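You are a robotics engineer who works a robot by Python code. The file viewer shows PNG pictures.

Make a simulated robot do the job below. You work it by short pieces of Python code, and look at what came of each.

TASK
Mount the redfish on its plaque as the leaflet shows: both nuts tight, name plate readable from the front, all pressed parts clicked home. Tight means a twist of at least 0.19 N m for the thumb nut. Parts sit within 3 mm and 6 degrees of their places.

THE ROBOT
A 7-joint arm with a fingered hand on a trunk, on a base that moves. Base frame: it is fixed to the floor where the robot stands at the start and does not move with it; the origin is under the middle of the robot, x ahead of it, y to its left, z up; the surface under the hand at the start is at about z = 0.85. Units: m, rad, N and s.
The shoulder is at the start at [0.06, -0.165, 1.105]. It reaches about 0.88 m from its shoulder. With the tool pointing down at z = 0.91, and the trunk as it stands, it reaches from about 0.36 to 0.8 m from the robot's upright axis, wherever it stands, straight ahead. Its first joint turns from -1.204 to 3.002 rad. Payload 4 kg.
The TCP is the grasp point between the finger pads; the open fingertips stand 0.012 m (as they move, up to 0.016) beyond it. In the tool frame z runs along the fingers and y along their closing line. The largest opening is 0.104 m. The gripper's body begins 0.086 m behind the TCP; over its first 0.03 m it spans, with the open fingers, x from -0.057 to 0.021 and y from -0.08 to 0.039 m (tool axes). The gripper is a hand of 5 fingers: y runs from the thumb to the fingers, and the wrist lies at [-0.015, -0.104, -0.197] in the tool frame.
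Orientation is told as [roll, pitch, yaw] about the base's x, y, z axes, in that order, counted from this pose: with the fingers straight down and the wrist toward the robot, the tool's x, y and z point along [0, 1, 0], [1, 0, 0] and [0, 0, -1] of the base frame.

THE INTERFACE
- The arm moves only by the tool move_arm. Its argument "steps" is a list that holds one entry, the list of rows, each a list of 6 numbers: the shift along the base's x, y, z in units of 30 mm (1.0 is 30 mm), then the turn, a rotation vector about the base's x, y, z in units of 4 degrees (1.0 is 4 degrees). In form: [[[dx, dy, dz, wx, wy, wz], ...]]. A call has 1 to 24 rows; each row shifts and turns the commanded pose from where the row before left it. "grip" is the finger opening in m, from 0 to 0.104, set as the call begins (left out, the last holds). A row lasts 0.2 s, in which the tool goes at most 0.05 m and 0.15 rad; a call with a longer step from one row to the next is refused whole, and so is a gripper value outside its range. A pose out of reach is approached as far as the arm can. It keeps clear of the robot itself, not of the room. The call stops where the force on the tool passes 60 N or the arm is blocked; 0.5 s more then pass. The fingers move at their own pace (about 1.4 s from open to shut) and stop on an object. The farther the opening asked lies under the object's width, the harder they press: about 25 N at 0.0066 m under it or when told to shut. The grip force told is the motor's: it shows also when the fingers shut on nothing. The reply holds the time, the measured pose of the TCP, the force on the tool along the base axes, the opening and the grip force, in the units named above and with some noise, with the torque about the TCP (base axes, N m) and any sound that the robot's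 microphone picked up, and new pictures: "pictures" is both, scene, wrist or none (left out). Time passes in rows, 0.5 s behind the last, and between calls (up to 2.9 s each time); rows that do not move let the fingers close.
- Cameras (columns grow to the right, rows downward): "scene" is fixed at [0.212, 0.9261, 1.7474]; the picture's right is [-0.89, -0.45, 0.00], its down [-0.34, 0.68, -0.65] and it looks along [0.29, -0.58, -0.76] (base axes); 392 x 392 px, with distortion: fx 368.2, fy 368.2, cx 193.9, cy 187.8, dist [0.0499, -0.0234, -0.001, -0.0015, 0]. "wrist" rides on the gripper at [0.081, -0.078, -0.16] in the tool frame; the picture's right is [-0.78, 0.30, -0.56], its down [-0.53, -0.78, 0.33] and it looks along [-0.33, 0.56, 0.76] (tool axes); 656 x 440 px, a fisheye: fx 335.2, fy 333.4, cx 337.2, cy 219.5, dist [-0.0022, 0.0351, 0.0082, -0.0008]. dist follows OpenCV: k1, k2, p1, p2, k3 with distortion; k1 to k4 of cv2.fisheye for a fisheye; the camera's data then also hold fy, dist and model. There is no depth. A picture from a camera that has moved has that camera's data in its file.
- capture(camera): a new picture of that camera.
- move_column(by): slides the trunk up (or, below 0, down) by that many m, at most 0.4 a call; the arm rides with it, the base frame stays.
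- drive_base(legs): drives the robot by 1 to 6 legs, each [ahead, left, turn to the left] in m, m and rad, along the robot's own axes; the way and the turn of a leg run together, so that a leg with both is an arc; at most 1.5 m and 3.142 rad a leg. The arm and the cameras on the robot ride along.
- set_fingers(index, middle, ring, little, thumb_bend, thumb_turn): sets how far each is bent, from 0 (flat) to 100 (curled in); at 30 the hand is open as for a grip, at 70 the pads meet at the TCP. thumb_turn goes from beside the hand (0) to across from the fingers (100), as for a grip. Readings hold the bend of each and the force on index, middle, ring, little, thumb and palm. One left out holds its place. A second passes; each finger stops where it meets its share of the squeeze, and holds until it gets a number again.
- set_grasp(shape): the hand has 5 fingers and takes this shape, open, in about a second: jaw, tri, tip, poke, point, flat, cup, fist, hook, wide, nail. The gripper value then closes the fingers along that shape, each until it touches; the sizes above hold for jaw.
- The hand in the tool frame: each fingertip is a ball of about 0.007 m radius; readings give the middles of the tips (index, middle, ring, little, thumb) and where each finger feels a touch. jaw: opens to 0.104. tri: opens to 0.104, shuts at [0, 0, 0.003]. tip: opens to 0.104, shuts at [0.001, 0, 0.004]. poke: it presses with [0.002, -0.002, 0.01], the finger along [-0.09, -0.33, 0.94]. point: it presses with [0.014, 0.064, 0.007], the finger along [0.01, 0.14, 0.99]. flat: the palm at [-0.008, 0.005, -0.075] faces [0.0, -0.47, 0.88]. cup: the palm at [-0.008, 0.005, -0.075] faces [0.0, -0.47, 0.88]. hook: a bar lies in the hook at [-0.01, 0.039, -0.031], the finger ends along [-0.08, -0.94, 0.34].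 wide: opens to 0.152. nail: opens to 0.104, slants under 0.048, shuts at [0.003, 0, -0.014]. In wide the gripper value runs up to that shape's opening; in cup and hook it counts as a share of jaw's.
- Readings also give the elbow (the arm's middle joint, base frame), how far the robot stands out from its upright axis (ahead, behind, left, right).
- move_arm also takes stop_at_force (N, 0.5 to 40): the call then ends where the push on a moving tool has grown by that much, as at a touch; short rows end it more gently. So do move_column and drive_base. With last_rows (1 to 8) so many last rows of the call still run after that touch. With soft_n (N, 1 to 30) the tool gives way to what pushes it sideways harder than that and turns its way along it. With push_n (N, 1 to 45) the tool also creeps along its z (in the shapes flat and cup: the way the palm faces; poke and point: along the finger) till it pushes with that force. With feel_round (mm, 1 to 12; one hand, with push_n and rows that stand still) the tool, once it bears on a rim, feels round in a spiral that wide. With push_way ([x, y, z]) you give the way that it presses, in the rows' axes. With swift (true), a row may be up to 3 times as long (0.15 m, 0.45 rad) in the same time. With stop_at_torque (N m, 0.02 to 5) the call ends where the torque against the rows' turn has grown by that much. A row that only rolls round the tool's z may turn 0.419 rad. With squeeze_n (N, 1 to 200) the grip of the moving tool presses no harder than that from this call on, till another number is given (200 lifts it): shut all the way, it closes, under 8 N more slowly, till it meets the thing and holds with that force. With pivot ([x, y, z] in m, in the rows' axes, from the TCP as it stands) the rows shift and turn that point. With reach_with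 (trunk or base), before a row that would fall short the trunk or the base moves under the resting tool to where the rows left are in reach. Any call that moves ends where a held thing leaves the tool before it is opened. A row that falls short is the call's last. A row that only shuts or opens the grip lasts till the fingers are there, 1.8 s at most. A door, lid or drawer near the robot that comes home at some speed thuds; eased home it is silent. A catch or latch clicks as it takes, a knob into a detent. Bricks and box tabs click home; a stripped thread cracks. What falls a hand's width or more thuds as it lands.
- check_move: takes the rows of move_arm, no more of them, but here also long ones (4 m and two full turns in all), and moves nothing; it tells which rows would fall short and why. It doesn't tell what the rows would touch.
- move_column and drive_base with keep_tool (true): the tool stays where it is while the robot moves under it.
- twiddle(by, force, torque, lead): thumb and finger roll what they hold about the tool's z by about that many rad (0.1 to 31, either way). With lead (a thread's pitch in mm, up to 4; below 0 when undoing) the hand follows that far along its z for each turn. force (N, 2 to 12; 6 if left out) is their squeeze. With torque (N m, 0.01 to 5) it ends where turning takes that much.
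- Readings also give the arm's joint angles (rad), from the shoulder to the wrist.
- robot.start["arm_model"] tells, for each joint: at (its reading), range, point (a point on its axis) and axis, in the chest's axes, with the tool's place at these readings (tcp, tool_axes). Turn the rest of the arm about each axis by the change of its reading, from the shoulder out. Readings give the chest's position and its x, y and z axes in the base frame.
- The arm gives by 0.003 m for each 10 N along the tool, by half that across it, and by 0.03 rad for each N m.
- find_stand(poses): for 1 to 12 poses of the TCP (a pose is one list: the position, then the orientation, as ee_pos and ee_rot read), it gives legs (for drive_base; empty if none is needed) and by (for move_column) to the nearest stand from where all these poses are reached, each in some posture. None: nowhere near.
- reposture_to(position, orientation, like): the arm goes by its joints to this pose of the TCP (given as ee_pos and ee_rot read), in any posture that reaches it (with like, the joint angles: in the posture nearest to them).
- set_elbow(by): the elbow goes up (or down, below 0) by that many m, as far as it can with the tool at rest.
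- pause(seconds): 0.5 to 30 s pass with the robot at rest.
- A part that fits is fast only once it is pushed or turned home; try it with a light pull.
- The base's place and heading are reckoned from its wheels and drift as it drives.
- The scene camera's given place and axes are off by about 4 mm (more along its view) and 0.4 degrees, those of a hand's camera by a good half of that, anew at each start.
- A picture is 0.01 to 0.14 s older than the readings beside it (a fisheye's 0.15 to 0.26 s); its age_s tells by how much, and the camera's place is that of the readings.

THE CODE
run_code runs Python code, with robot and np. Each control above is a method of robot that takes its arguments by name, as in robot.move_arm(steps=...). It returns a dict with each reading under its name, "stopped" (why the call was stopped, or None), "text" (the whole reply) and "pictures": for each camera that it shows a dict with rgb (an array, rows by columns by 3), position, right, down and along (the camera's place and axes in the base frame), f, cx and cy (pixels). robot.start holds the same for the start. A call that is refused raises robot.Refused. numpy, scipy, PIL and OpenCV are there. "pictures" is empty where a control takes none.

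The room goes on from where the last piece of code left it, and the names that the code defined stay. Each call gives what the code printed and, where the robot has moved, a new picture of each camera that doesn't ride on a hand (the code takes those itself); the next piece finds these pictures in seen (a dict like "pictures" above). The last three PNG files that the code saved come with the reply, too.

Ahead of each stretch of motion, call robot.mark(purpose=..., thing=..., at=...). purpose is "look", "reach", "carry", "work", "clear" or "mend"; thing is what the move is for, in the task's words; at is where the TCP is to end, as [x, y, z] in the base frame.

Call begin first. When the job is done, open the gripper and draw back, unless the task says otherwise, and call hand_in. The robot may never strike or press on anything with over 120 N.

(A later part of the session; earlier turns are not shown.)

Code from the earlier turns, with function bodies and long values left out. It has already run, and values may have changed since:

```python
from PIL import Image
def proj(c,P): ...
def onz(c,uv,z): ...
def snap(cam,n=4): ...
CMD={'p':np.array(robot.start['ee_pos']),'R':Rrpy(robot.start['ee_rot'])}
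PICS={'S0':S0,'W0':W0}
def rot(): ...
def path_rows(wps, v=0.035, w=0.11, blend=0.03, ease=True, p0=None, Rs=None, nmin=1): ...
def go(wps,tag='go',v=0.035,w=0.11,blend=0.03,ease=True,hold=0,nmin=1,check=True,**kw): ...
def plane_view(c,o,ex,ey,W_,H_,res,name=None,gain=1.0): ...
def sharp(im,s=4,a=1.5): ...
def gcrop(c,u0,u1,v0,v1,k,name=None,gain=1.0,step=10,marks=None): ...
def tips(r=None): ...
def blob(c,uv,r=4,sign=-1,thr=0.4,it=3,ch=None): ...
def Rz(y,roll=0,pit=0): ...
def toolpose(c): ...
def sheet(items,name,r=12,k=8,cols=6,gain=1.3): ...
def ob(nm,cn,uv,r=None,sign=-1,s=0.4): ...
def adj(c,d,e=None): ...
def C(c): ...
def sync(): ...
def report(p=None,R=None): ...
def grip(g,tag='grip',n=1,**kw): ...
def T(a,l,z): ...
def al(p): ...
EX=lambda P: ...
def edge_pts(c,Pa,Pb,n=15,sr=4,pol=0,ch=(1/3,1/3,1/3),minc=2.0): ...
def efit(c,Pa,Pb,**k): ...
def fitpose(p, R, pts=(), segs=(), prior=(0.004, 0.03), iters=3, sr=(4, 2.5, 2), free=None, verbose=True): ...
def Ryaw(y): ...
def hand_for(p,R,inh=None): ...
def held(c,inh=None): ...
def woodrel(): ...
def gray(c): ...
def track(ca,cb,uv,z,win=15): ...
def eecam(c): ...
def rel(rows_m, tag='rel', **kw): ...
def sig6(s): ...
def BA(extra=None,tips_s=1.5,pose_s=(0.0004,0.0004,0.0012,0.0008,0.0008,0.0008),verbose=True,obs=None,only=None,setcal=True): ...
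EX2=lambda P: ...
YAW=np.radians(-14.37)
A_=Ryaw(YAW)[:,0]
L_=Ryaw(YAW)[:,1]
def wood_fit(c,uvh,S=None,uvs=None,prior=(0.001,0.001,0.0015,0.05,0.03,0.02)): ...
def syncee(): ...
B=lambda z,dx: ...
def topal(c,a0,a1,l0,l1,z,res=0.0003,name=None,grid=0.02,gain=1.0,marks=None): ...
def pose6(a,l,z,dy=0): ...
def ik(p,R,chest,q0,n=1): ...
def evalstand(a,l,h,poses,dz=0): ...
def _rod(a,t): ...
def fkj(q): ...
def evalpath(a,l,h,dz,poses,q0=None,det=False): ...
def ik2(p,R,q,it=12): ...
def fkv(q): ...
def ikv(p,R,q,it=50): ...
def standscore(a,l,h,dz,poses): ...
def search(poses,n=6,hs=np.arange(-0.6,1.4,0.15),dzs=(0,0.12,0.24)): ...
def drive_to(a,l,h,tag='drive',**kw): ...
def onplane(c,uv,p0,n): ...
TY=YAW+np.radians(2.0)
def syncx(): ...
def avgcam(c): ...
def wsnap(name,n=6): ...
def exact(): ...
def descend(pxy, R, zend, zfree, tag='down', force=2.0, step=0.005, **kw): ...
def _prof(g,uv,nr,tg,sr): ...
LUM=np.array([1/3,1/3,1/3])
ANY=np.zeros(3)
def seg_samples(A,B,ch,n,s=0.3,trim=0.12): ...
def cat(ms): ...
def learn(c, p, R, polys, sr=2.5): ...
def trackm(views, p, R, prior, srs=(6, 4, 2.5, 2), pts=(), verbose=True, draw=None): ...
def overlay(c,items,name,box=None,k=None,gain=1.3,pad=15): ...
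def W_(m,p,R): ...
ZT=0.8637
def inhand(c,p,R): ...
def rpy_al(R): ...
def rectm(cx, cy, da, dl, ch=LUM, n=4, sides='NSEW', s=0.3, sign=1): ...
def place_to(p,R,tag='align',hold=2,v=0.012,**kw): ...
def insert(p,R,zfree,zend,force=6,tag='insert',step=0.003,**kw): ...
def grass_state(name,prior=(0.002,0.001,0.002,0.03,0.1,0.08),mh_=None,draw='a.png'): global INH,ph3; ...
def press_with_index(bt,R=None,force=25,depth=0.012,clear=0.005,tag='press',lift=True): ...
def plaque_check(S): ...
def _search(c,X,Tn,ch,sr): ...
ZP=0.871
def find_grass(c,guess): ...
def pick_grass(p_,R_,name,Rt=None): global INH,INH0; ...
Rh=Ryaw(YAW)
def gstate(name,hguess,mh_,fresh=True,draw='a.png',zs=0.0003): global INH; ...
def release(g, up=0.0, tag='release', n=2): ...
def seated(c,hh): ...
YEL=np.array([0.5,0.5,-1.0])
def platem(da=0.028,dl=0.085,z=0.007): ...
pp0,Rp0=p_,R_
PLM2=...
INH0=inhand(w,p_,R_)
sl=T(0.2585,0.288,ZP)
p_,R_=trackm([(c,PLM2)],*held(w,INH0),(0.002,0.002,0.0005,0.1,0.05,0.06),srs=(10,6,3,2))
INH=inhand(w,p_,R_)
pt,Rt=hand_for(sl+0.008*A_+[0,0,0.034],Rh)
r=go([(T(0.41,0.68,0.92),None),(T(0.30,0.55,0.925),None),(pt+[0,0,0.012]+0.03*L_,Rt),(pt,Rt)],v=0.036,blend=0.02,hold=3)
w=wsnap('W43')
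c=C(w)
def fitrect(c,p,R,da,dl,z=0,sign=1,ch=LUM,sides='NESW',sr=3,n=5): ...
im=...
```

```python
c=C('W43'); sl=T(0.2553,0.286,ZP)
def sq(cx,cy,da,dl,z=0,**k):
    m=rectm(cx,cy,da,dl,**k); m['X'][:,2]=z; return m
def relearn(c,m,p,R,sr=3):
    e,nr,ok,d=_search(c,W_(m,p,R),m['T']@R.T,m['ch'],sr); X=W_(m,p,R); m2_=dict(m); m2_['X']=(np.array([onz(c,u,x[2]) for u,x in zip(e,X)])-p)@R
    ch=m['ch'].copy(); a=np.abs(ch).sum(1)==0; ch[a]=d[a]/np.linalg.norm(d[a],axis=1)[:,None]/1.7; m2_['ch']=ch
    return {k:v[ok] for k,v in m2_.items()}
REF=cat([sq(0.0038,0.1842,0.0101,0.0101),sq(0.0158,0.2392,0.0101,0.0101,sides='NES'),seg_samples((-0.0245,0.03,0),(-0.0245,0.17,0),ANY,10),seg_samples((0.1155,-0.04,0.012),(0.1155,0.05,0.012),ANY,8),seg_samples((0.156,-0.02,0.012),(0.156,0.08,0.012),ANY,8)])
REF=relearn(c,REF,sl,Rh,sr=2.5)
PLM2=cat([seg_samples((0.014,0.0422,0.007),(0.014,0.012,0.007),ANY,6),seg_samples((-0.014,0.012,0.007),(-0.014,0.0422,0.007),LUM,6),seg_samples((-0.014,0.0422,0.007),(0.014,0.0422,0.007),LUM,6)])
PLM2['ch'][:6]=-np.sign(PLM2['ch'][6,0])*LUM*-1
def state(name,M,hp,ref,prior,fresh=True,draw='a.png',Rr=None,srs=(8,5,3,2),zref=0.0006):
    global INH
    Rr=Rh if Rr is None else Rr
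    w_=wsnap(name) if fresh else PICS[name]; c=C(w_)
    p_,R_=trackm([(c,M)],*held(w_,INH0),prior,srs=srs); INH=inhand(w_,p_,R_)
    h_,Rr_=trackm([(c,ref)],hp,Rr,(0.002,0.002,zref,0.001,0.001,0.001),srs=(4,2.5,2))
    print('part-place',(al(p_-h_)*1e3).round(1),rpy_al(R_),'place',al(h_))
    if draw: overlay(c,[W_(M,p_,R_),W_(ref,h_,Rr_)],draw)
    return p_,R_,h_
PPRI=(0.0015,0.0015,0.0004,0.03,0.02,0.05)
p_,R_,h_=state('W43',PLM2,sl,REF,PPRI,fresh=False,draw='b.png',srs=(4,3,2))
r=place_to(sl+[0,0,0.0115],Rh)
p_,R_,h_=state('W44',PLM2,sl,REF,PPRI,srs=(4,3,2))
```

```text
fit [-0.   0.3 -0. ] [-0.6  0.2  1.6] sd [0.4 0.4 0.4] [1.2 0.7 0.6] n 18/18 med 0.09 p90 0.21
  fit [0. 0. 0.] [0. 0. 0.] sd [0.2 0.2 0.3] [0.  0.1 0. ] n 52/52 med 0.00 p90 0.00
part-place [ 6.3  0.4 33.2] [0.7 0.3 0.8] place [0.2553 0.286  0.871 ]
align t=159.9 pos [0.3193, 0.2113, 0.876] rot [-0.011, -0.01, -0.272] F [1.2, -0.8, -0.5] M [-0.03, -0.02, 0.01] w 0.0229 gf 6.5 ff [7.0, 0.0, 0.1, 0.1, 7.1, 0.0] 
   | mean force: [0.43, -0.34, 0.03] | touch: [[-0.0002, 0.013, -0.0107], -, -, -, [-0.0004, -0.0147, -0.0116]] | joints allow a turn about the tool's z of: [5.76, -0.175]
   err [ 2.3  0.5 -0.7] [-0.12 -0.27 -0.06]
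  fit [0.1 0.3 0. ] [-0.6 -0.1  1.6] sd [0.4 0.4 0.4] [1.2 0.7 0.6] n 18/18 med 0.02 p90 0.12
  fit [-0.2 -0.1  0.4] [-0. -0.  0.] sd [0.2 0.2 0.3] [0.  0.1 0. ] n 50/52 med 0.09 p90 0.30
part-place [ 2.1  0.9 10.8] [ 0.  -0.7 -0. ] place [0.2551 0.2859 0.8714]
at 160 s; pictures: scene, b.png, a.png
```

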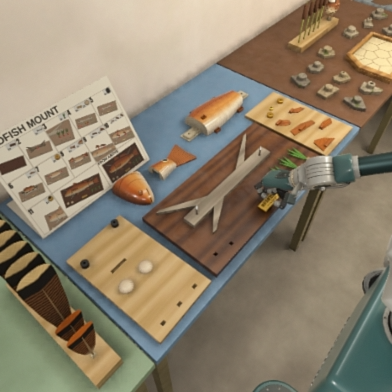

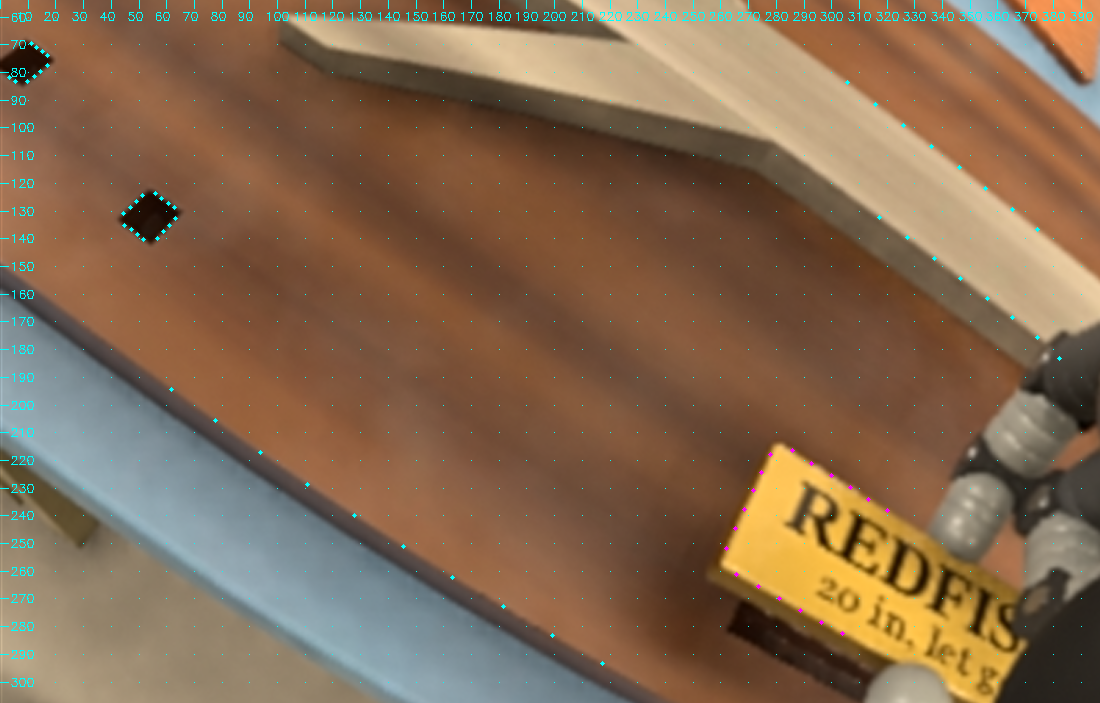

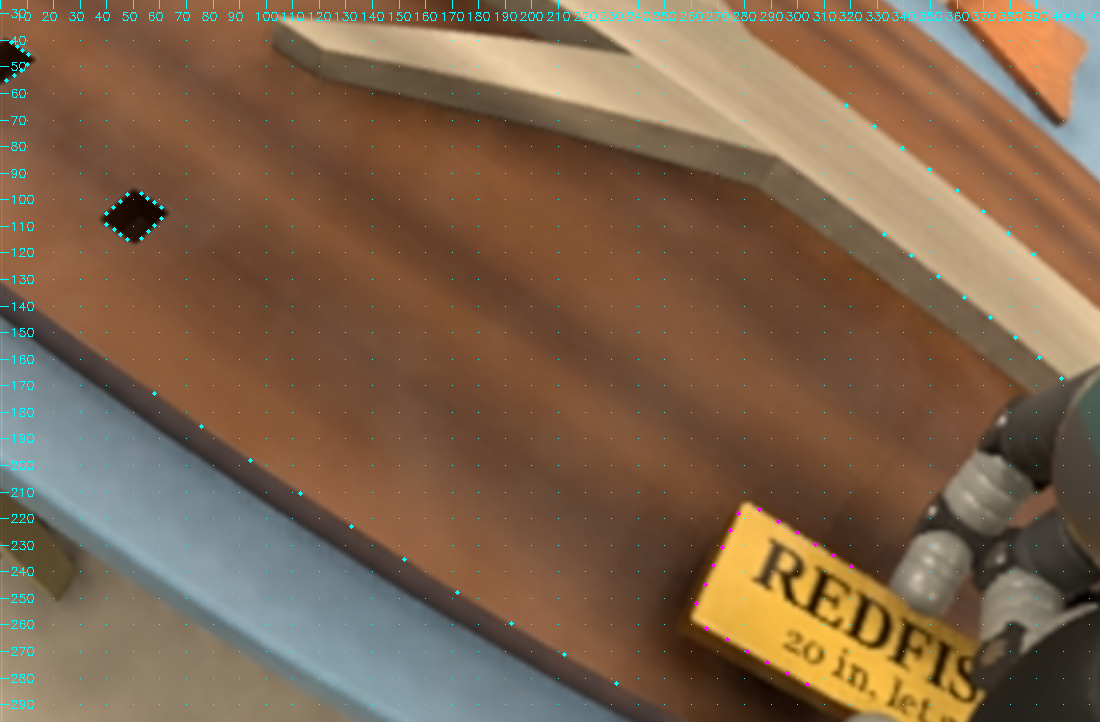

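```python
def syncx(alpha=1.0):
    p,R=exact(); CMD['p']=CMD['p']+alpha*(p-CMD['p']); CMD['R']=R; return CMD['p']
def place_to(p,R,tag='align',hold=2,v=0.012,alpha=1.0,**kw):
    pt,Rt_=hand_for(p,R); syncx(alpha); r=go([(pt,Rt_)],tag=tag,v=v,w=0.05,hold=hold,nmin=2,**kw); return r
r=place_to(h_+[0,0,0.0095],Rh,hold=1)
p_,R_,h_=state('W45',PLM2,h_,REF,PPRI,srs=(4,3,2),draw=None)
if np.abs(al(p_-h_)[:2]).max()<0.0014:
    robot.mark(purpose='work',thing='name plate',at=[float(x) for x in hand_for(h_,Rh)[0]])
    r=insert(h_,Rh,0.008,-0.005,force=7,step=0.002)
    p_,R_,h_=state('W46',PLM2,h_,REF,(0.0015,0.0015,0.0004,0.06,0.06,0.05),srs=(5,3,2))
```

```text
align t=160.8 pos [0.3172, 0.2092, 0.8738] rot [-0.008, 0.002, -0.272] F [-0.2, 0.1, 0.1] M [0.02, -0.03, 0.01] w 0.0229 gf 6.0 ff [7.0, 0.0, 0.0, 0.1, 7.1, 0.0] 
   | touch: [[-0.0001, 0.013, -0.0111], -, -, -, [0.0001, -0.0147, -0.0119]] | joints allow a turn about the tool's z of: [5.76, -0.175]
   err [ 0.6 -1.6 -1.2] [ 0.1  -0.02  0.  ]
  fit [ 0.1  0.3 -0. ] [-0.6 -0.1  1.7] sd [0.4 0.4 0.4] [1.2 0.7 0.6] n 18/18 med 0.05 p90 0.15
  fit [-0.1 -0.5 -0.8] [-0.  0.  0.] sd [0.2 0.2 0.3] [0.  0.1 0. ] n 50/52 med 0.10 p90 0.28
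part-place [0.1 0.2 9.9] [0.1 0.1 0.1] place [0.2549 0.2854 0.8706]
insert t=162.8 pos [0.3186, 0.2088, 0.8699] rot [-0.008, 0.002, -0.272] F [-0.7, -0.4, 1.4] M [-0.04, 0.01, 0.04] w 0.0237 gf 6.4 ff [6.8, 0.1, 0.0, 0.1, 7.2, 0.0] STOP:stopped in row 7: the force on the tool changed by as much as was asked; the commanded pose now lies on the row's line, as far along as the tool got
   | touch: [[0.0016, 0.0131, -0.013], -, -, -, [0.0029, -0.0146, -0.015]] | joints allow a turn about the tool's z of: [5.76, -0.175] | stopped in row 7: the force on the tool changed by as much as was asked; the commanded pose now lies on the row's line, as far along as the tool got
  fit [1.2 0.  0. ] [0.4 1.5 0.7] sd [0.4 0.5 0.4] [1.4 0.8 0.7] n 18/18 med 0.08 p90 0.18
  fit [1.  0.4 0.7] [ 0. -0.  0.] sd [0.2 0.2 0.2] [0.  0.1 0. ] n 49/52 med 0.10 p90 0.40
part-place [ 2.1 -1.1  4.2] [ 1.2  1.6 -0.9] place [0.2559 0.2858 0.8713]
at 163 s; pictures: scene, a.png
```

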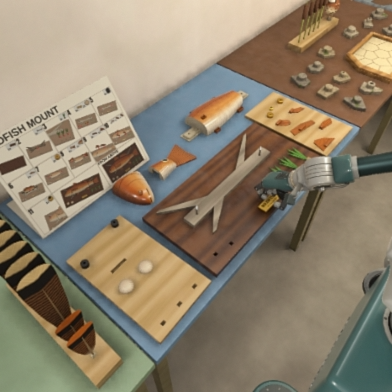

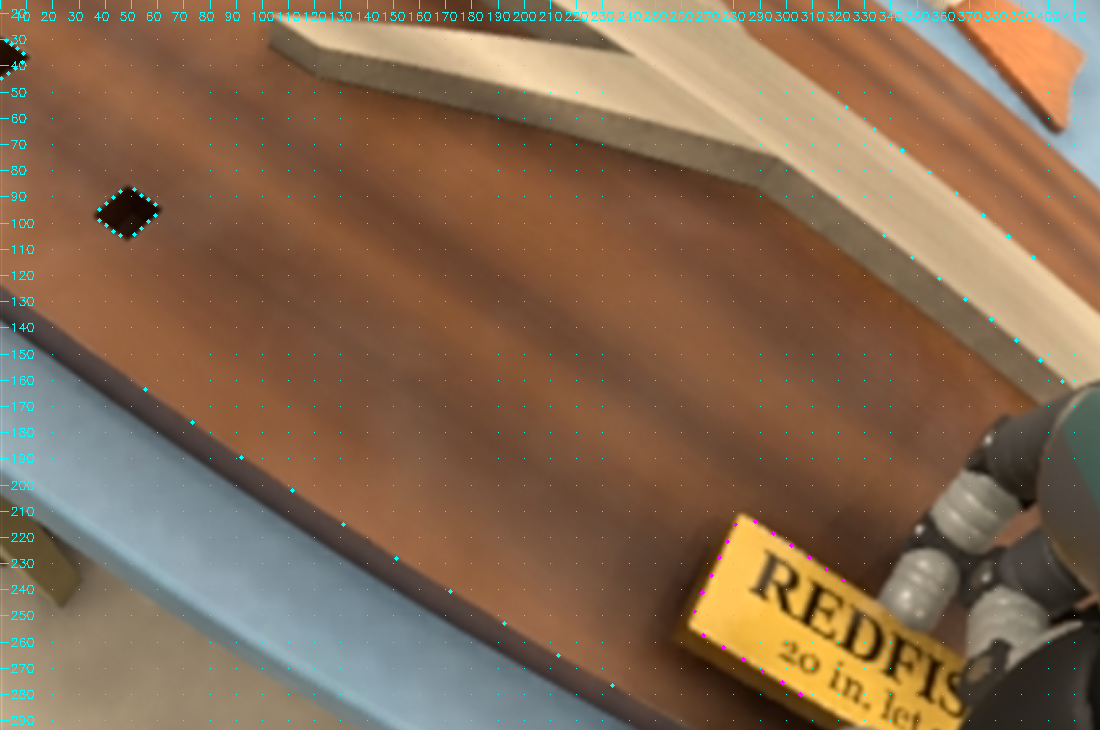

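```python
r=rel([-0.0005*A_]*4+[(0,0,0)]*4,tag='ease',push_n=2.5,push_way=[0,0,-1],squeeze_n=9)
p_,R_,h_=state('W47',PLM2,h_,REF,(0.002,0.002,0.0004,0.06,0.06,0.05),srs=(6,3,2))
gcrop(PICS['W47'],230,400,180,360,5,'b.png',gain=1.6);
```

```text
ease t=164.5 pos [0.3166, 0.2105, 0.8703] rot [-0.008, 0.002, -0.272] F [0.9, 0.3, 1.5] M [0.0, -0.01, 0.02] w 0.0231 gf 9.2 ff [9.4, 0.1, 0.0, 0.0, 8.5, 0.1] 
   | mean force: [0.76, -0.11, 1.91] | touch: [[0.0013, 0.0149, -0.0127], -, -, -, [0.0021, -0.0145, -0.0146]] | joints allow a turn about the tool's z of: [5.76, -0.175]
  fit [1.3 0.2 0. ] [0.8 1.9 0.7] sd [0.4 0.5 0.4] [1.4 0.8 0.7] n 18/18 med 0.03 p90 0.11
  fit [-0.9  0.6  0.5] [-0. -0.  0.] sd [0.2 0.2 0.2] [0.  0.1 0. ] n 50/52 med 0.09 p90 0.28
part-place [ 0.4 -1.2  4.3] [ 1.5  2.  -0.9] place [0.255  0.2864 0.8718]
at 165 s; pictures: scene, a.png, b.png
```

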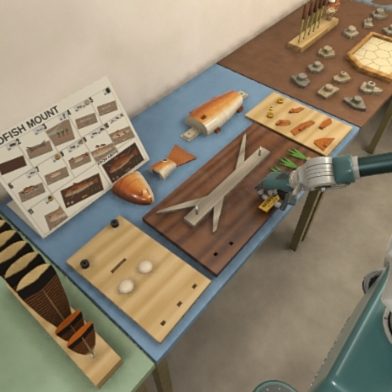

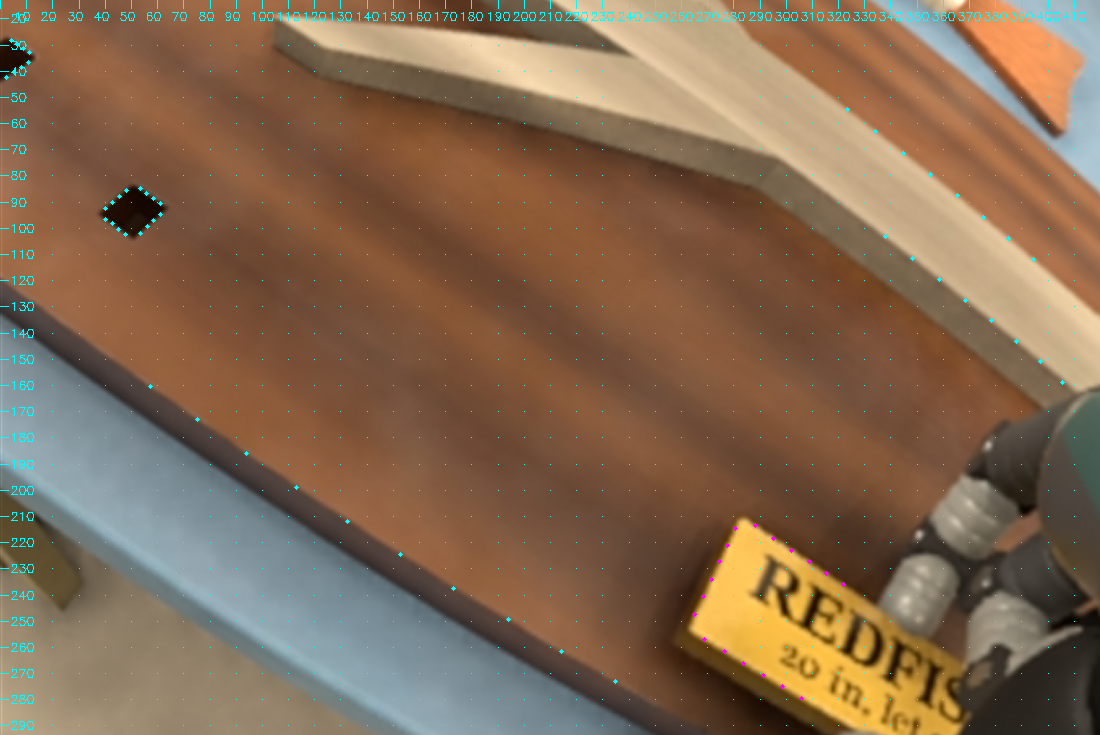

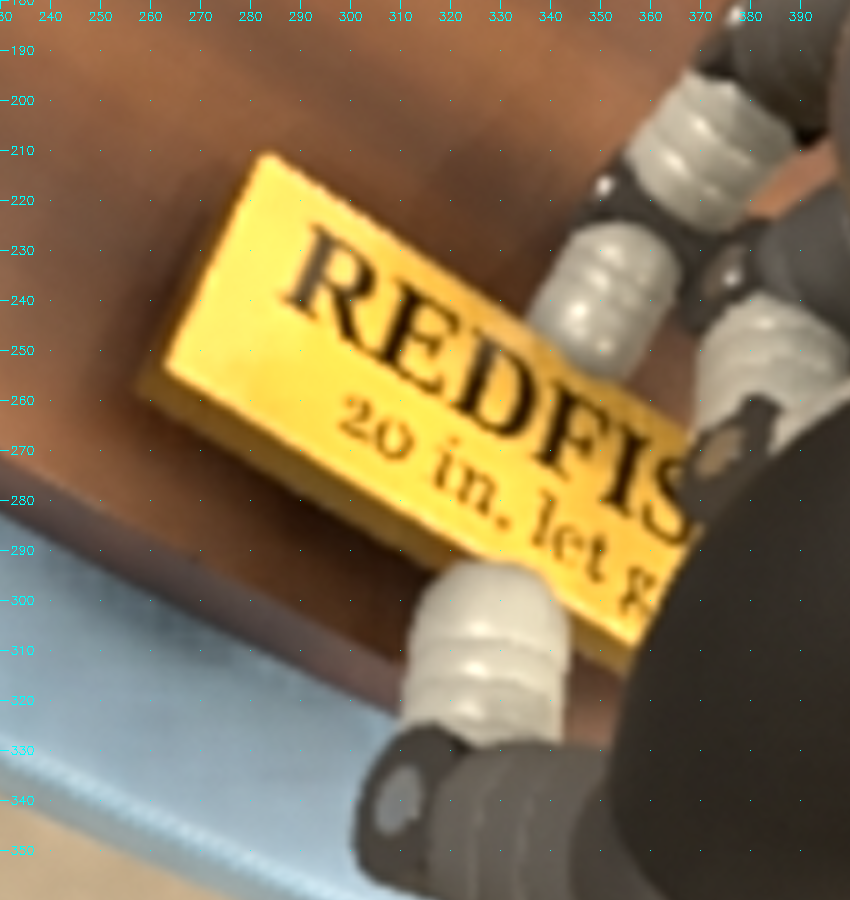

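```python
S10=PICS['S10']=snap('scene',24); cs=C('S10'); c=C('W47')
off=h_-T(0.2536,0.2852,0.870)   # odometry minus world, from the slot
csO=dict(cs); csO['position']=np.array(cs['position'])+off
full=cat([seg_samples((0.014,0.0422,0.007),(0.014,0.018,0.007),YEL*-1*np.sign(-PLM2['ch'][0,0]),4),seg_samples((-0.014,0.0422,0.007),(0.014,0.0422,0.007),ANY,4)])
top_=sq(0,0,0.028,0.0844,z=0.007,n=10); bot=sq(0,0,0.028,0.0844,z=0.0,n=10)
ims=[overlay(csO,[W_(top_,h_+[0,0,dz],Rh),W_(bot,h_+[0,0,dz],Rh)],None,box=(252,288,185,215),k=16,gain=1.2) for dz in (0.004,0.008)]
Image.fromarray(np.hstack(ims)).save('a.png'); gcrop(S10,252,288,185,215,22,'b.png',gain=1.2,step=5)
for nm in ('W41','W43','W45','W46','W47'):
    w_=PICS[nm]; q_,Q_=trackm([(C(w_),PLM2)],*held(w_,INH0),(0.002,0.002,0.004,0.06,0.06,0.05),srs=(5,3,2)); 
```

```text
fit [ 0.1  0.3 -0.3] [ 0.3 -0.1  0. ] sd [1.3 0.6 2.3] [1.7 1.5 0.8] n 18/18 med 0.10 p90 0.20
  fit [ 0.1  0.2 -0.2] [-0.5  0.2  1.6] sd [1.3 0.6 2.3] [1.7 1.6 0.8] n 18/18 med 0.10 p90 0.19
  fit [0.1 0.2 0.2] [-1.1 -0.1  1.5] sd [1.3 0.6 2.3] [1.7 1.6 0.8] n 18/18 med 0.02 p90 0.10
  fit [0.9 0.1 0.7] [0.  1.8 0.6] sd [1.4 0.6 2.3] [1.6 1.5 0.8] n 18/18 med 0.08 p90 0.15
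  fit [0.9 0.3 0.7] [0.7 2.2 0.6] sd [1.4 0.6 2.3] [1.6 1.4 0.8] n 18/18 med 0.07 p90 0.13
at 165 s; pictures: a.png, b.png
```

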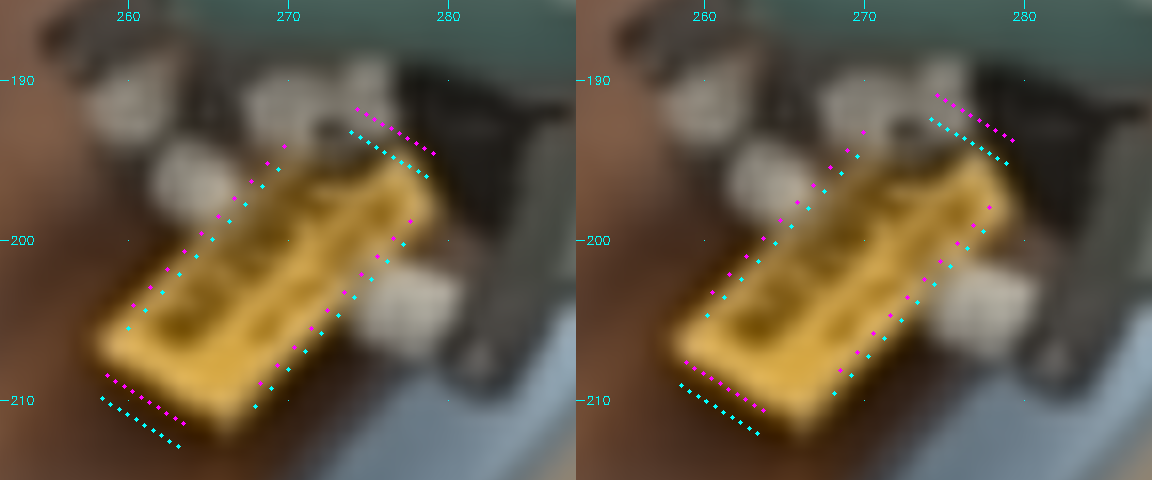

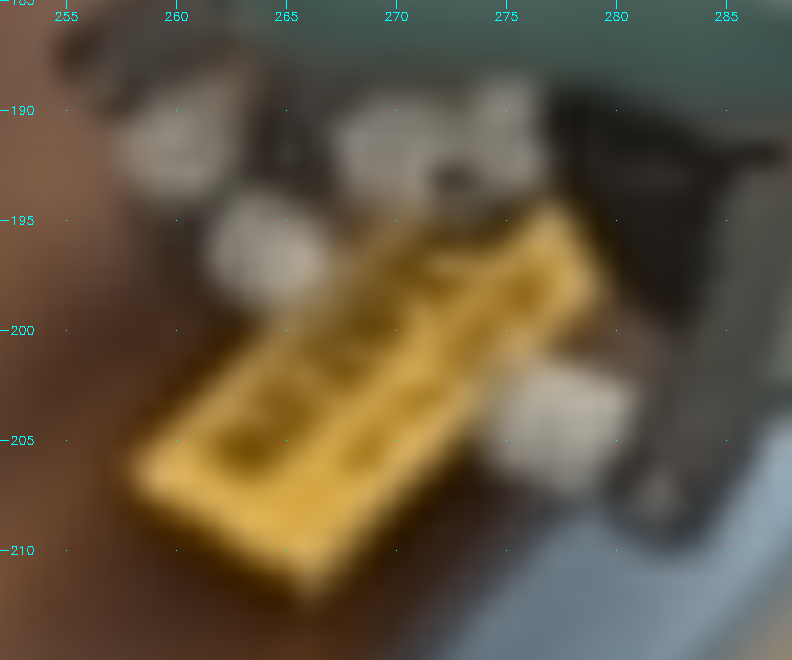

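```python
r=rel([(0,0,0)]*2,tag='feel',push_n=7,feel_round=2,push_way=[0,0,-1],squeeze_n=15)
p_,R_,h_=state('W48',PLM2,h_,REF,(0.002,0.002,0.0004,0.06,0.06,0.05),srs=(6,3,2))
gcrop(PICS['W48'],230,400,180,360,5,'b.png',gain=1.6);
```

```text
feel t=169.3 pos [0.32, 0.2085, 0.8633] rot [-0.008, -0.015, -0.267] F [-1.6, 0.1, 2.3] M [-0.03, -0.05, 0.0] w 0.022 gf 15.2 ff [14.9, 0.1, 0.0, 0.1, 17.0, 0.0] STOP:stopped in row 2: it sank and bears again, or is held from two sides; the commanded pose is now the measured one
   | mean force: [0.36, -0.9, 3.34] | touch: [[0.0021, 0.0123, -0.011], -, -, -, [0.0029, -0.0147, -0.0138]] | joints allow a turn about the tool's z of: [5.76, -0.175] | the tool went since the first touch: [0.0031, -0.0019, -0.0062] | stopped in row 2: it sank and bears again, or is held from two sides; the commanded pose is now the measured one
  fit [ 0.6  1.1 -0. ] [-0.   2.   1.3] sd [0.4 0.5 0.4] [1.5 0.8 0.7] n 18/18 med 0.03 p90 0.20
  fit [-0.2 -0.  -0.7] [-0.  0.  0.] sd [0.2 0.2 0.2] [0.  0.1 0. ] n 45/52 med 0.09 p90 0.30
part-place [ 3.4 -1.2 -2.2] [ 0.8  1.3 -0.1] place [0.2548 0.2864 0.8711]
at 169 s; pictures: scene, a.png, b.png
```

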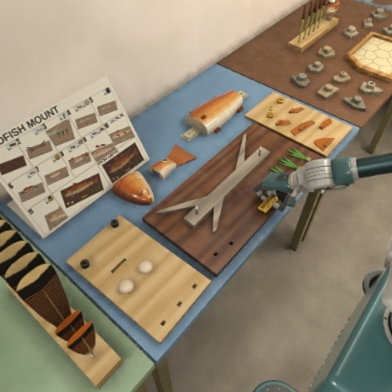

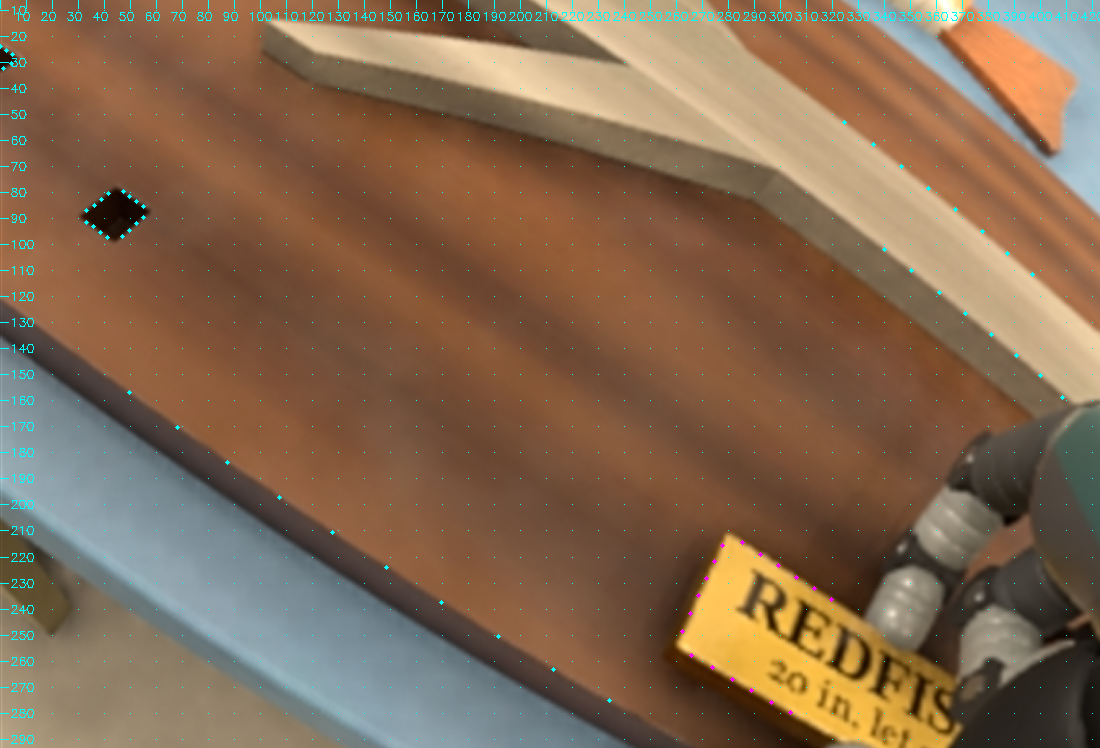

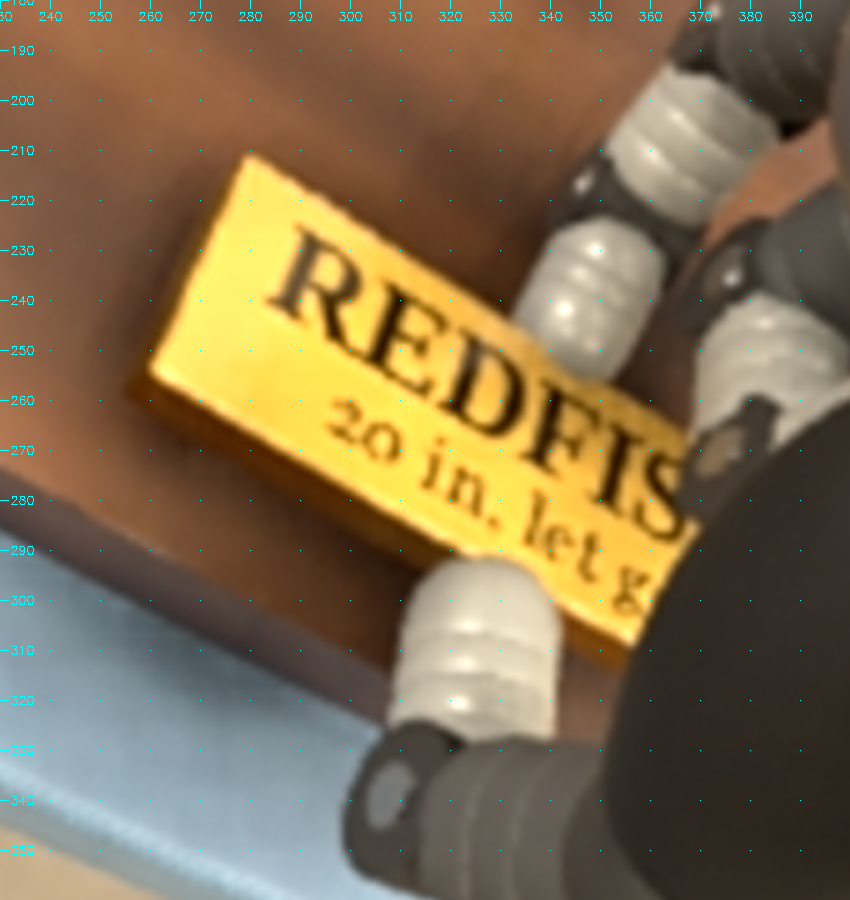

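```python
r=release(0.036,up=0.003,n=3)
r=rel([(0,0,0.006),(0,0,0.008),(0,0,0.004)],tag='up')
r=rel([(0,0,0)]*1+[(0,0,-0.001)]*2+[(0,0,-0.002)]*10,tag='press',grip=0.002,stop_at_force=20)
p_,R_,h_=None,None,h_
w=wsnap('W49'); gcrop(w,230,400,180,360,5,'b.png',gain=1.6); print(r['fingertips'])
```

```text
release t=171.1 pos [0.3207, 0.2078, 0.8649] rot [-0.008, -0.015, -0.269] F [0.3, 1.0, -0.2] M [-0.01, -0.02, -0.01] w 0.0354 gf 0.0 ff [0.0, 0.0, 0.1, 0.0, 0.1, 0.0] 
   | joints allow a turn about the tool's z of: [5.76, -0.175]
up t=172.1 pos [0.3192, 0.2075, 0.8827] rot [-0.008, -0.015, -0.269] F [-0.6, -0.5, -0.1] M [-0.02, -0.02, 0.02] w 0.0354 gf 0.1 ff [0.0, 0.0, 0.0, 0.1, 0.0, 0.1] 
   | joints allow a turn about the tool's z of: [5.76, -0.175]
press t=176.8 pos [0.3191, 0.2068, 0.8714] rot [-0.011, -0.025, -0.271] F [-1.2, -1.0, 5.2] M [0.02, -0.04, 0.02] w 0.0001 gf 15.1 ff [0.0, 0.1, 0.1, 0.1, 0.0, 0.0] STOP:stopped in row 13: the force on the tool changed by as much as was asked; the commanded pose now lies on the row's line, as far along as the tool got
   | joints allow a turn about the tool's z of: [5.76, -0.175] | heard: snap | stopped in row 13: the force on the tool changed by as much as was asked; the commanded pose now lies on the row's line, as far along as the tool got
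[[0.0041, 0.0034, -0.0134], [-0.0082, -0.0033, -0.0594], [-0.0247, -0.0046, -0.0659], [-0.0367, -0.0063, -0.0702], [0.0022, -0.0078, -0.0157]]
at 177 s; pictures: scene, b.png
```

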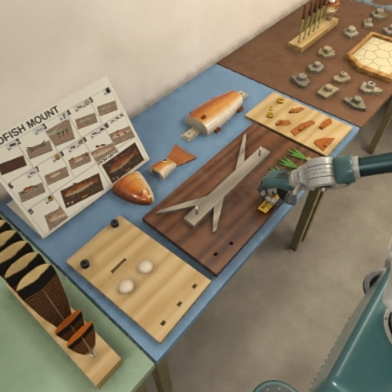

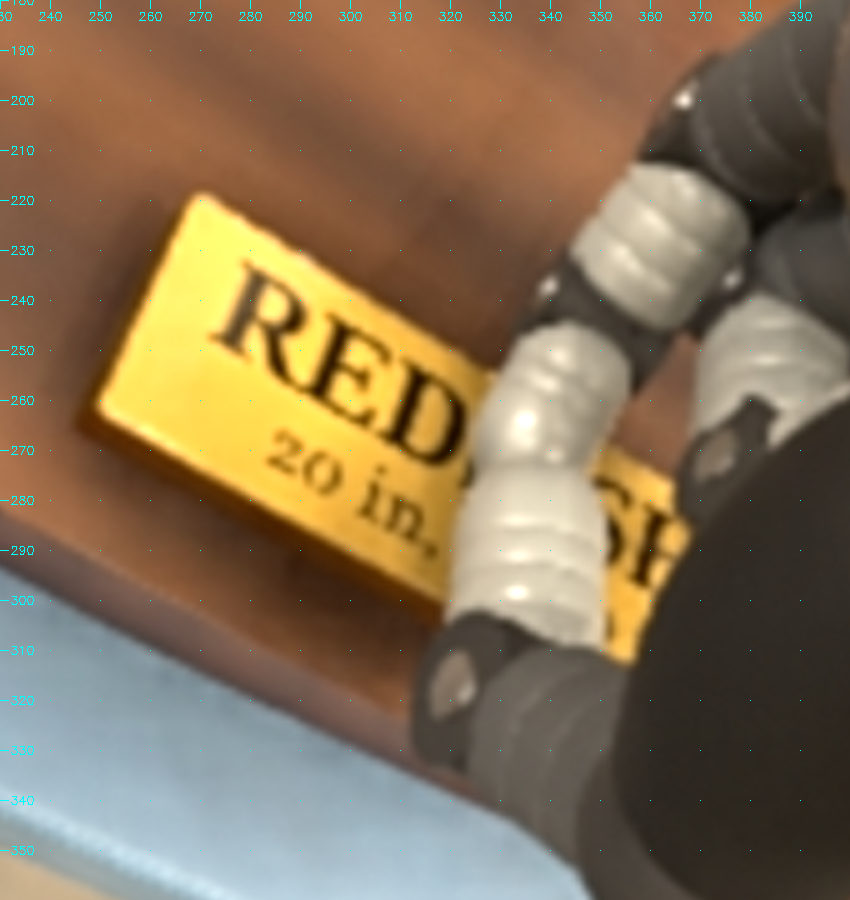

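```python
c=C('W49'); h_,_=trackm([(c,REF)],h_,Rh,(0.002,0.002,0.0006,0.001,0.001,0.001),srs=(4,2.5,2))
q_,Q_=trackm([(c,PLM2)],h_,Rh,(0.003,0.003,0.0002,0.003,0.003,0.03),srs=(5,3,2)); print('seated plate - slot',al(q_-h_)*1e3,rpy_al(Q_))
robot.mark(purpose='clear',thing='name plate',at=[0.319,0.207,0.91])
sh=T(0.390,0.6765,ZT); p0=syncx().copy(); robot.mark(purpose='reach',thing='shell',at=[float(sh[0]),float(sh[1]),0.859])
r=go([(p0+[0,0,0.03],None),(T(0.29,0.45,0.925),Rz(YAW)),(T(0.37,0.64,0.915),Rz(TY)),(sh+[0,0,0.03],Rz(TY))],v=0.04,blend=0.02,hold=3,grip=0.047); report(); print(r['fingertips'])
w=wsnap('W50'); c=C(w); gcrop(w,180,420,170,420,4,'a.png',marks=proj(c,np.vstack([tips(),sh])))
topal(c,0.355,0.425,0.64,0.785,ZT+0.004,res=0.00012,grid=0.01,name='b.png');
```

```text
fit [-0.6 -0.3  0.2] [-0. -0.  0.] sd [0.2 0.2 0.3] [0.1 0.1 0. ] n 44/52 med 0.09 p90 0.30
  fit [ 1.2 -0.7  0. ] [ 0.  -0.   0.1] sd [0.3 0.1 0.2] [0.2 0.2 0.5] n 18/18 med 0.09 p90 0.14
seated plate - slot [ 1.1749 -0.6662  0.0159] [ 0.  -0.   0.1]
go t=180.2 pos [0.5465, 0.5593, 0.89] rot [0.003, 0.008, -0.222] F [-0.2, -0.4, 0.2] M [-0.01, -0.02, -0.02] w 0.0458 gf 0.0 ff [0.0, 0.0, 0.1, 0.1, 0.1, 0.1] 
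   | mean force: [0.28, -0.06, 0.02] | joints allow a turn about the tool's z of: [5.236, -0.873]
   err [ 0.8  0.8 -3.7] [ 0.27  0.41 -0.35]
   exact [0.546  0.5591 0.8903] err [ 0.3  0.6 -3.4] [ 0.3   0.51 -0.35]
[[0.0011, 0.0293, -0.013], [-0.0091, -0.0043, -0.0477], [-0.0251, -0.0074, -0.0563], [-0.0357, -0.0084, -0.0631], [0.0, -0.0305, -0.0142]]
at 180 s; pictures: scene, a.png, b.png
```

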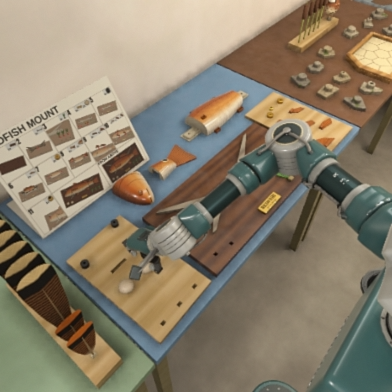

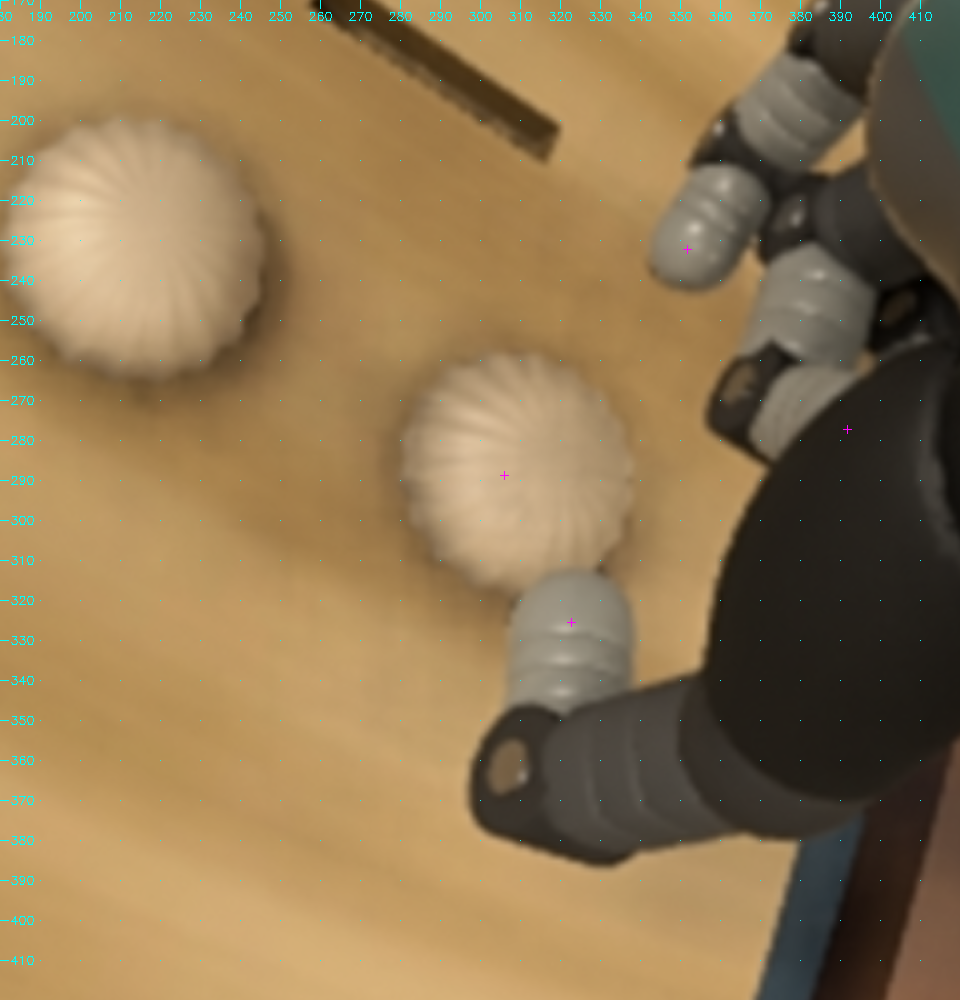

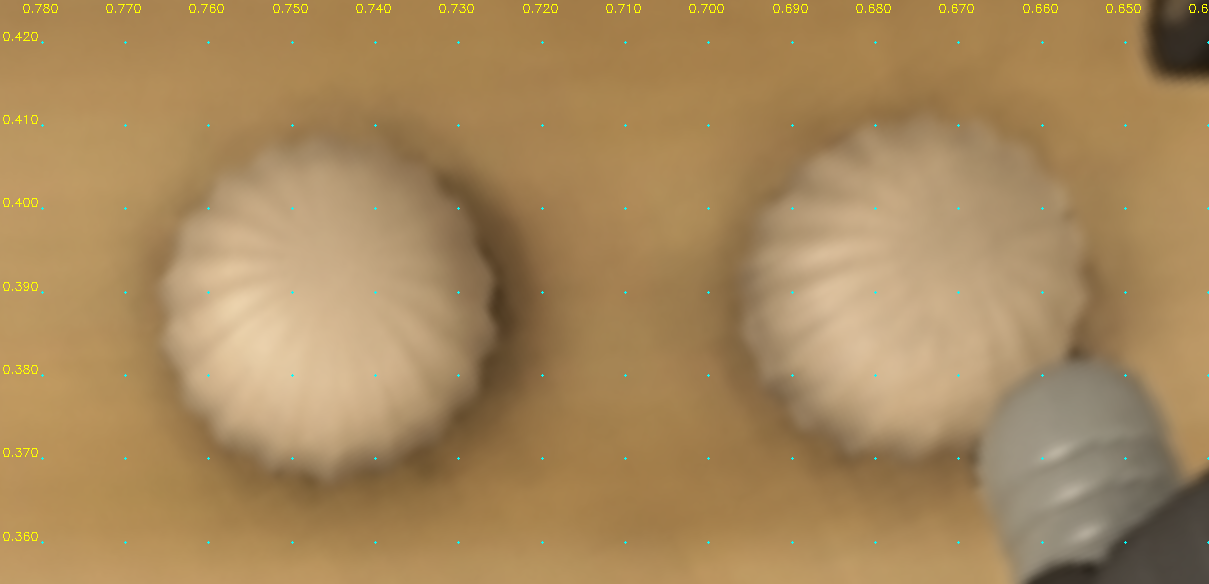

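```python
def circm(r,z,angs,ch=ANY,s=0.4):
    a=np.radians(np.array(angs,float)); n=len(a)
    return dict(X=np.c_[r*np.cos(a),r*np.sin(a),np.full(n,z)],T=np.c_[-np.sin(a),np.cos(a),np.zeros(n)],ch=np.tile(ch,(n,1)).astype(float),s=np.full(n,s*np.sqrt(n/6)))
SH=circm(0.0199,0.0045,list(range(-130,185,8)))
p_,R_=trackm([(c,SH)],sh,Ryaw(TY),(0.003,0.003,0.0002,0.002,0.002,0.001),srs=(4,3,2)); print(al(p_))
q_,Q_=trackm([(c,circm(0.0199,0.0045,range(0,360,8)))],T(0.388,0.7455,ZT),Ryaw(TY),(0.003,0.003,0.0002,0.002,0.002,0.001),srs=(4,3,2)); print(al(q_)); shL=q_
PINS=np.array([0.0013,-0.0007,0]); Rt=Rz(TY); t=p_-Rt@PINS; sp0=p_; syncx(0.5)
r=descend(t,Rt,0.851,0.878,step=0.003,force=2.5); print(r['fingertips'])
w=wsnap('W51'); c=C(w)
SH2=circm(0.0199,0.0045,list(range(20,165,6))+list(range(-150,-115,8)))
p_,R_=trackm([(c,SH2)],sp0,Ryaw(TY),(0.003,0.003,0.0002,0.002,0.002,0.001),srs=(4,3,2)); INH0=inhand(w,p_,R_); print(INH0[0]*1e3)
overlay(c,[W_(SH2,p_,R_),tips()[[0,4]]],'a.png',box=(260,400,200,360));
```

```text
fit [ 0.7 -2.5 -0. ] [0. 0. 0.] sd [0.3 0.3 0.2] [0.1 0.1 0.1] n 35/40 med 0.48 p90 1.59
[0.3908 0.674  0.8637]
  fit [-0.3  0.1 -0. ] [ 0.  0. -0.] sd [0.2 0.2 0.2] [0.1 0.1 0.1] n 38/45 med 0.59 p90 1.42
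[0.3877 0.7456 0.8637]
down t=183.1 pos [0.5479, 0.5542, 0.8578] rot [-0.003, 0.003, -0.213] F [-0.5, 0.0, 1.1] M [-0.01, -0.03, -0.01] w 0.045 gf 0.1 ff [0.7, 0.0, 0.0, 0.0, 0.2, 0.0] STOP:stopped in row 12: the force on the tool changed by as much as was asked; the commanded pose now lies on the row's line, as far along as the tool got
   | touch: [[0.0051, 0.0267, -0.0064], -, -, -, -] | joints allow a turn about the tool's z of: [5.76, -0.873] | stopped in row 12: the force on the tool changed by as much as was asked; the commanded pose now lies on the row's line, as far along as the tool got
[[0.0011, 0.0306, -0.014], [-0.0091, -0.0043, -0.0477], [-0.0251, -0.0074, -0.0563], [-0.0357, -0.0084, -0.0631], [0.0014, -0.0309, -0.0137]]
  fit [-1.3  0.9 -0. ] [-0. -0.  0.] sd [0.2 0.2 0.2] [0.1 0.1 0.1] n 28/30 med 0.53 p90 1.19
[ 2.7173 -3.2266 -6.0522]
at 183 s; pictures: scene, a.png
```

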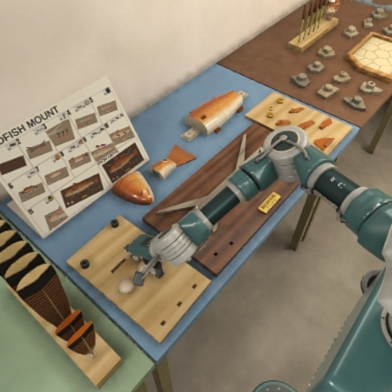

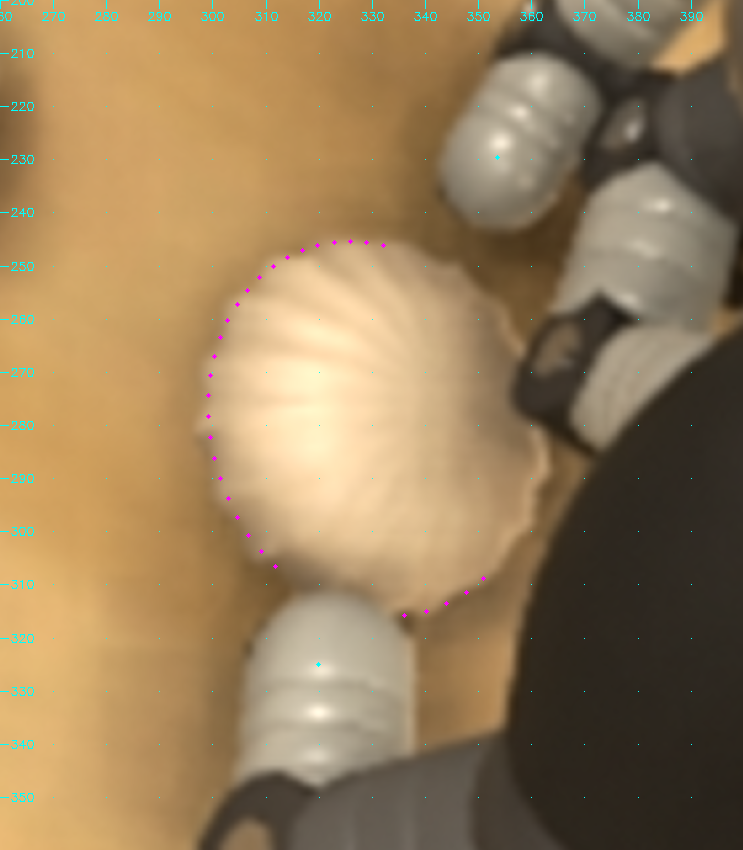

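```python
r=rel([-0.0007*A_+0.0003*L_]*2+[(0,0,0)]*4,tag='pinch',grip=0.0,squeeze_n=7,push_n=3); print(r['fingertips'])
w=wsnap('W52'); c=C(w)
p_,R_=trackm([(c,SH2)],sp0,Ryaw(TY),(0.003,0.003,0.0002,0.002,0.002,0.001),srs=(4,3,2)); INH0=inhand(w,p_,R_); print(INH0[0]*1e3)
overlay(c,[W_(SH2,p_,R_),tips()[[0,4]]],'a.png',box=(260,400,200,360)); sp1=p_
```

```text
pinch t=185.6 pos [0.546, 0.5552, 0.857] rot [-0.003, 0.003, -0.213] F [-0.4, -1.6, 4.0] M [-0.02, 0.01, 0.01] w 0.0319 gf 7.5 ff [8.8, 0.1, 0.1, 0.0, 7.6, 0.1] 
   | mean force: [-0.85, -1.69, 3.22] | touch: [[0.002, 0.0176, -0.0105], -, -, -, [0.0033, -0.0201, -0.0093]] | joints allow a turn about the tool's z of: [5.76, -0.873]
[[0.0017, 0.0233, -0.0135], [-0.0087, -0.0028, -0.0591], [-0.025, -0.0053, -0.0651], [-0.0371, -0.0058, -0.0698], [0.0007, -0.0255, -0.015]]
  fit [ 1.2 -0.8 -0. ] [ 0. -0.  0.] sd [0.3 0.3 0.2] [0.1 0.1 0.1] n 16/30 med 0.40 p90 1.12
[ 0.0033  2.0965 -6.2585]
at 186 s; pictures: scene, a.png
```

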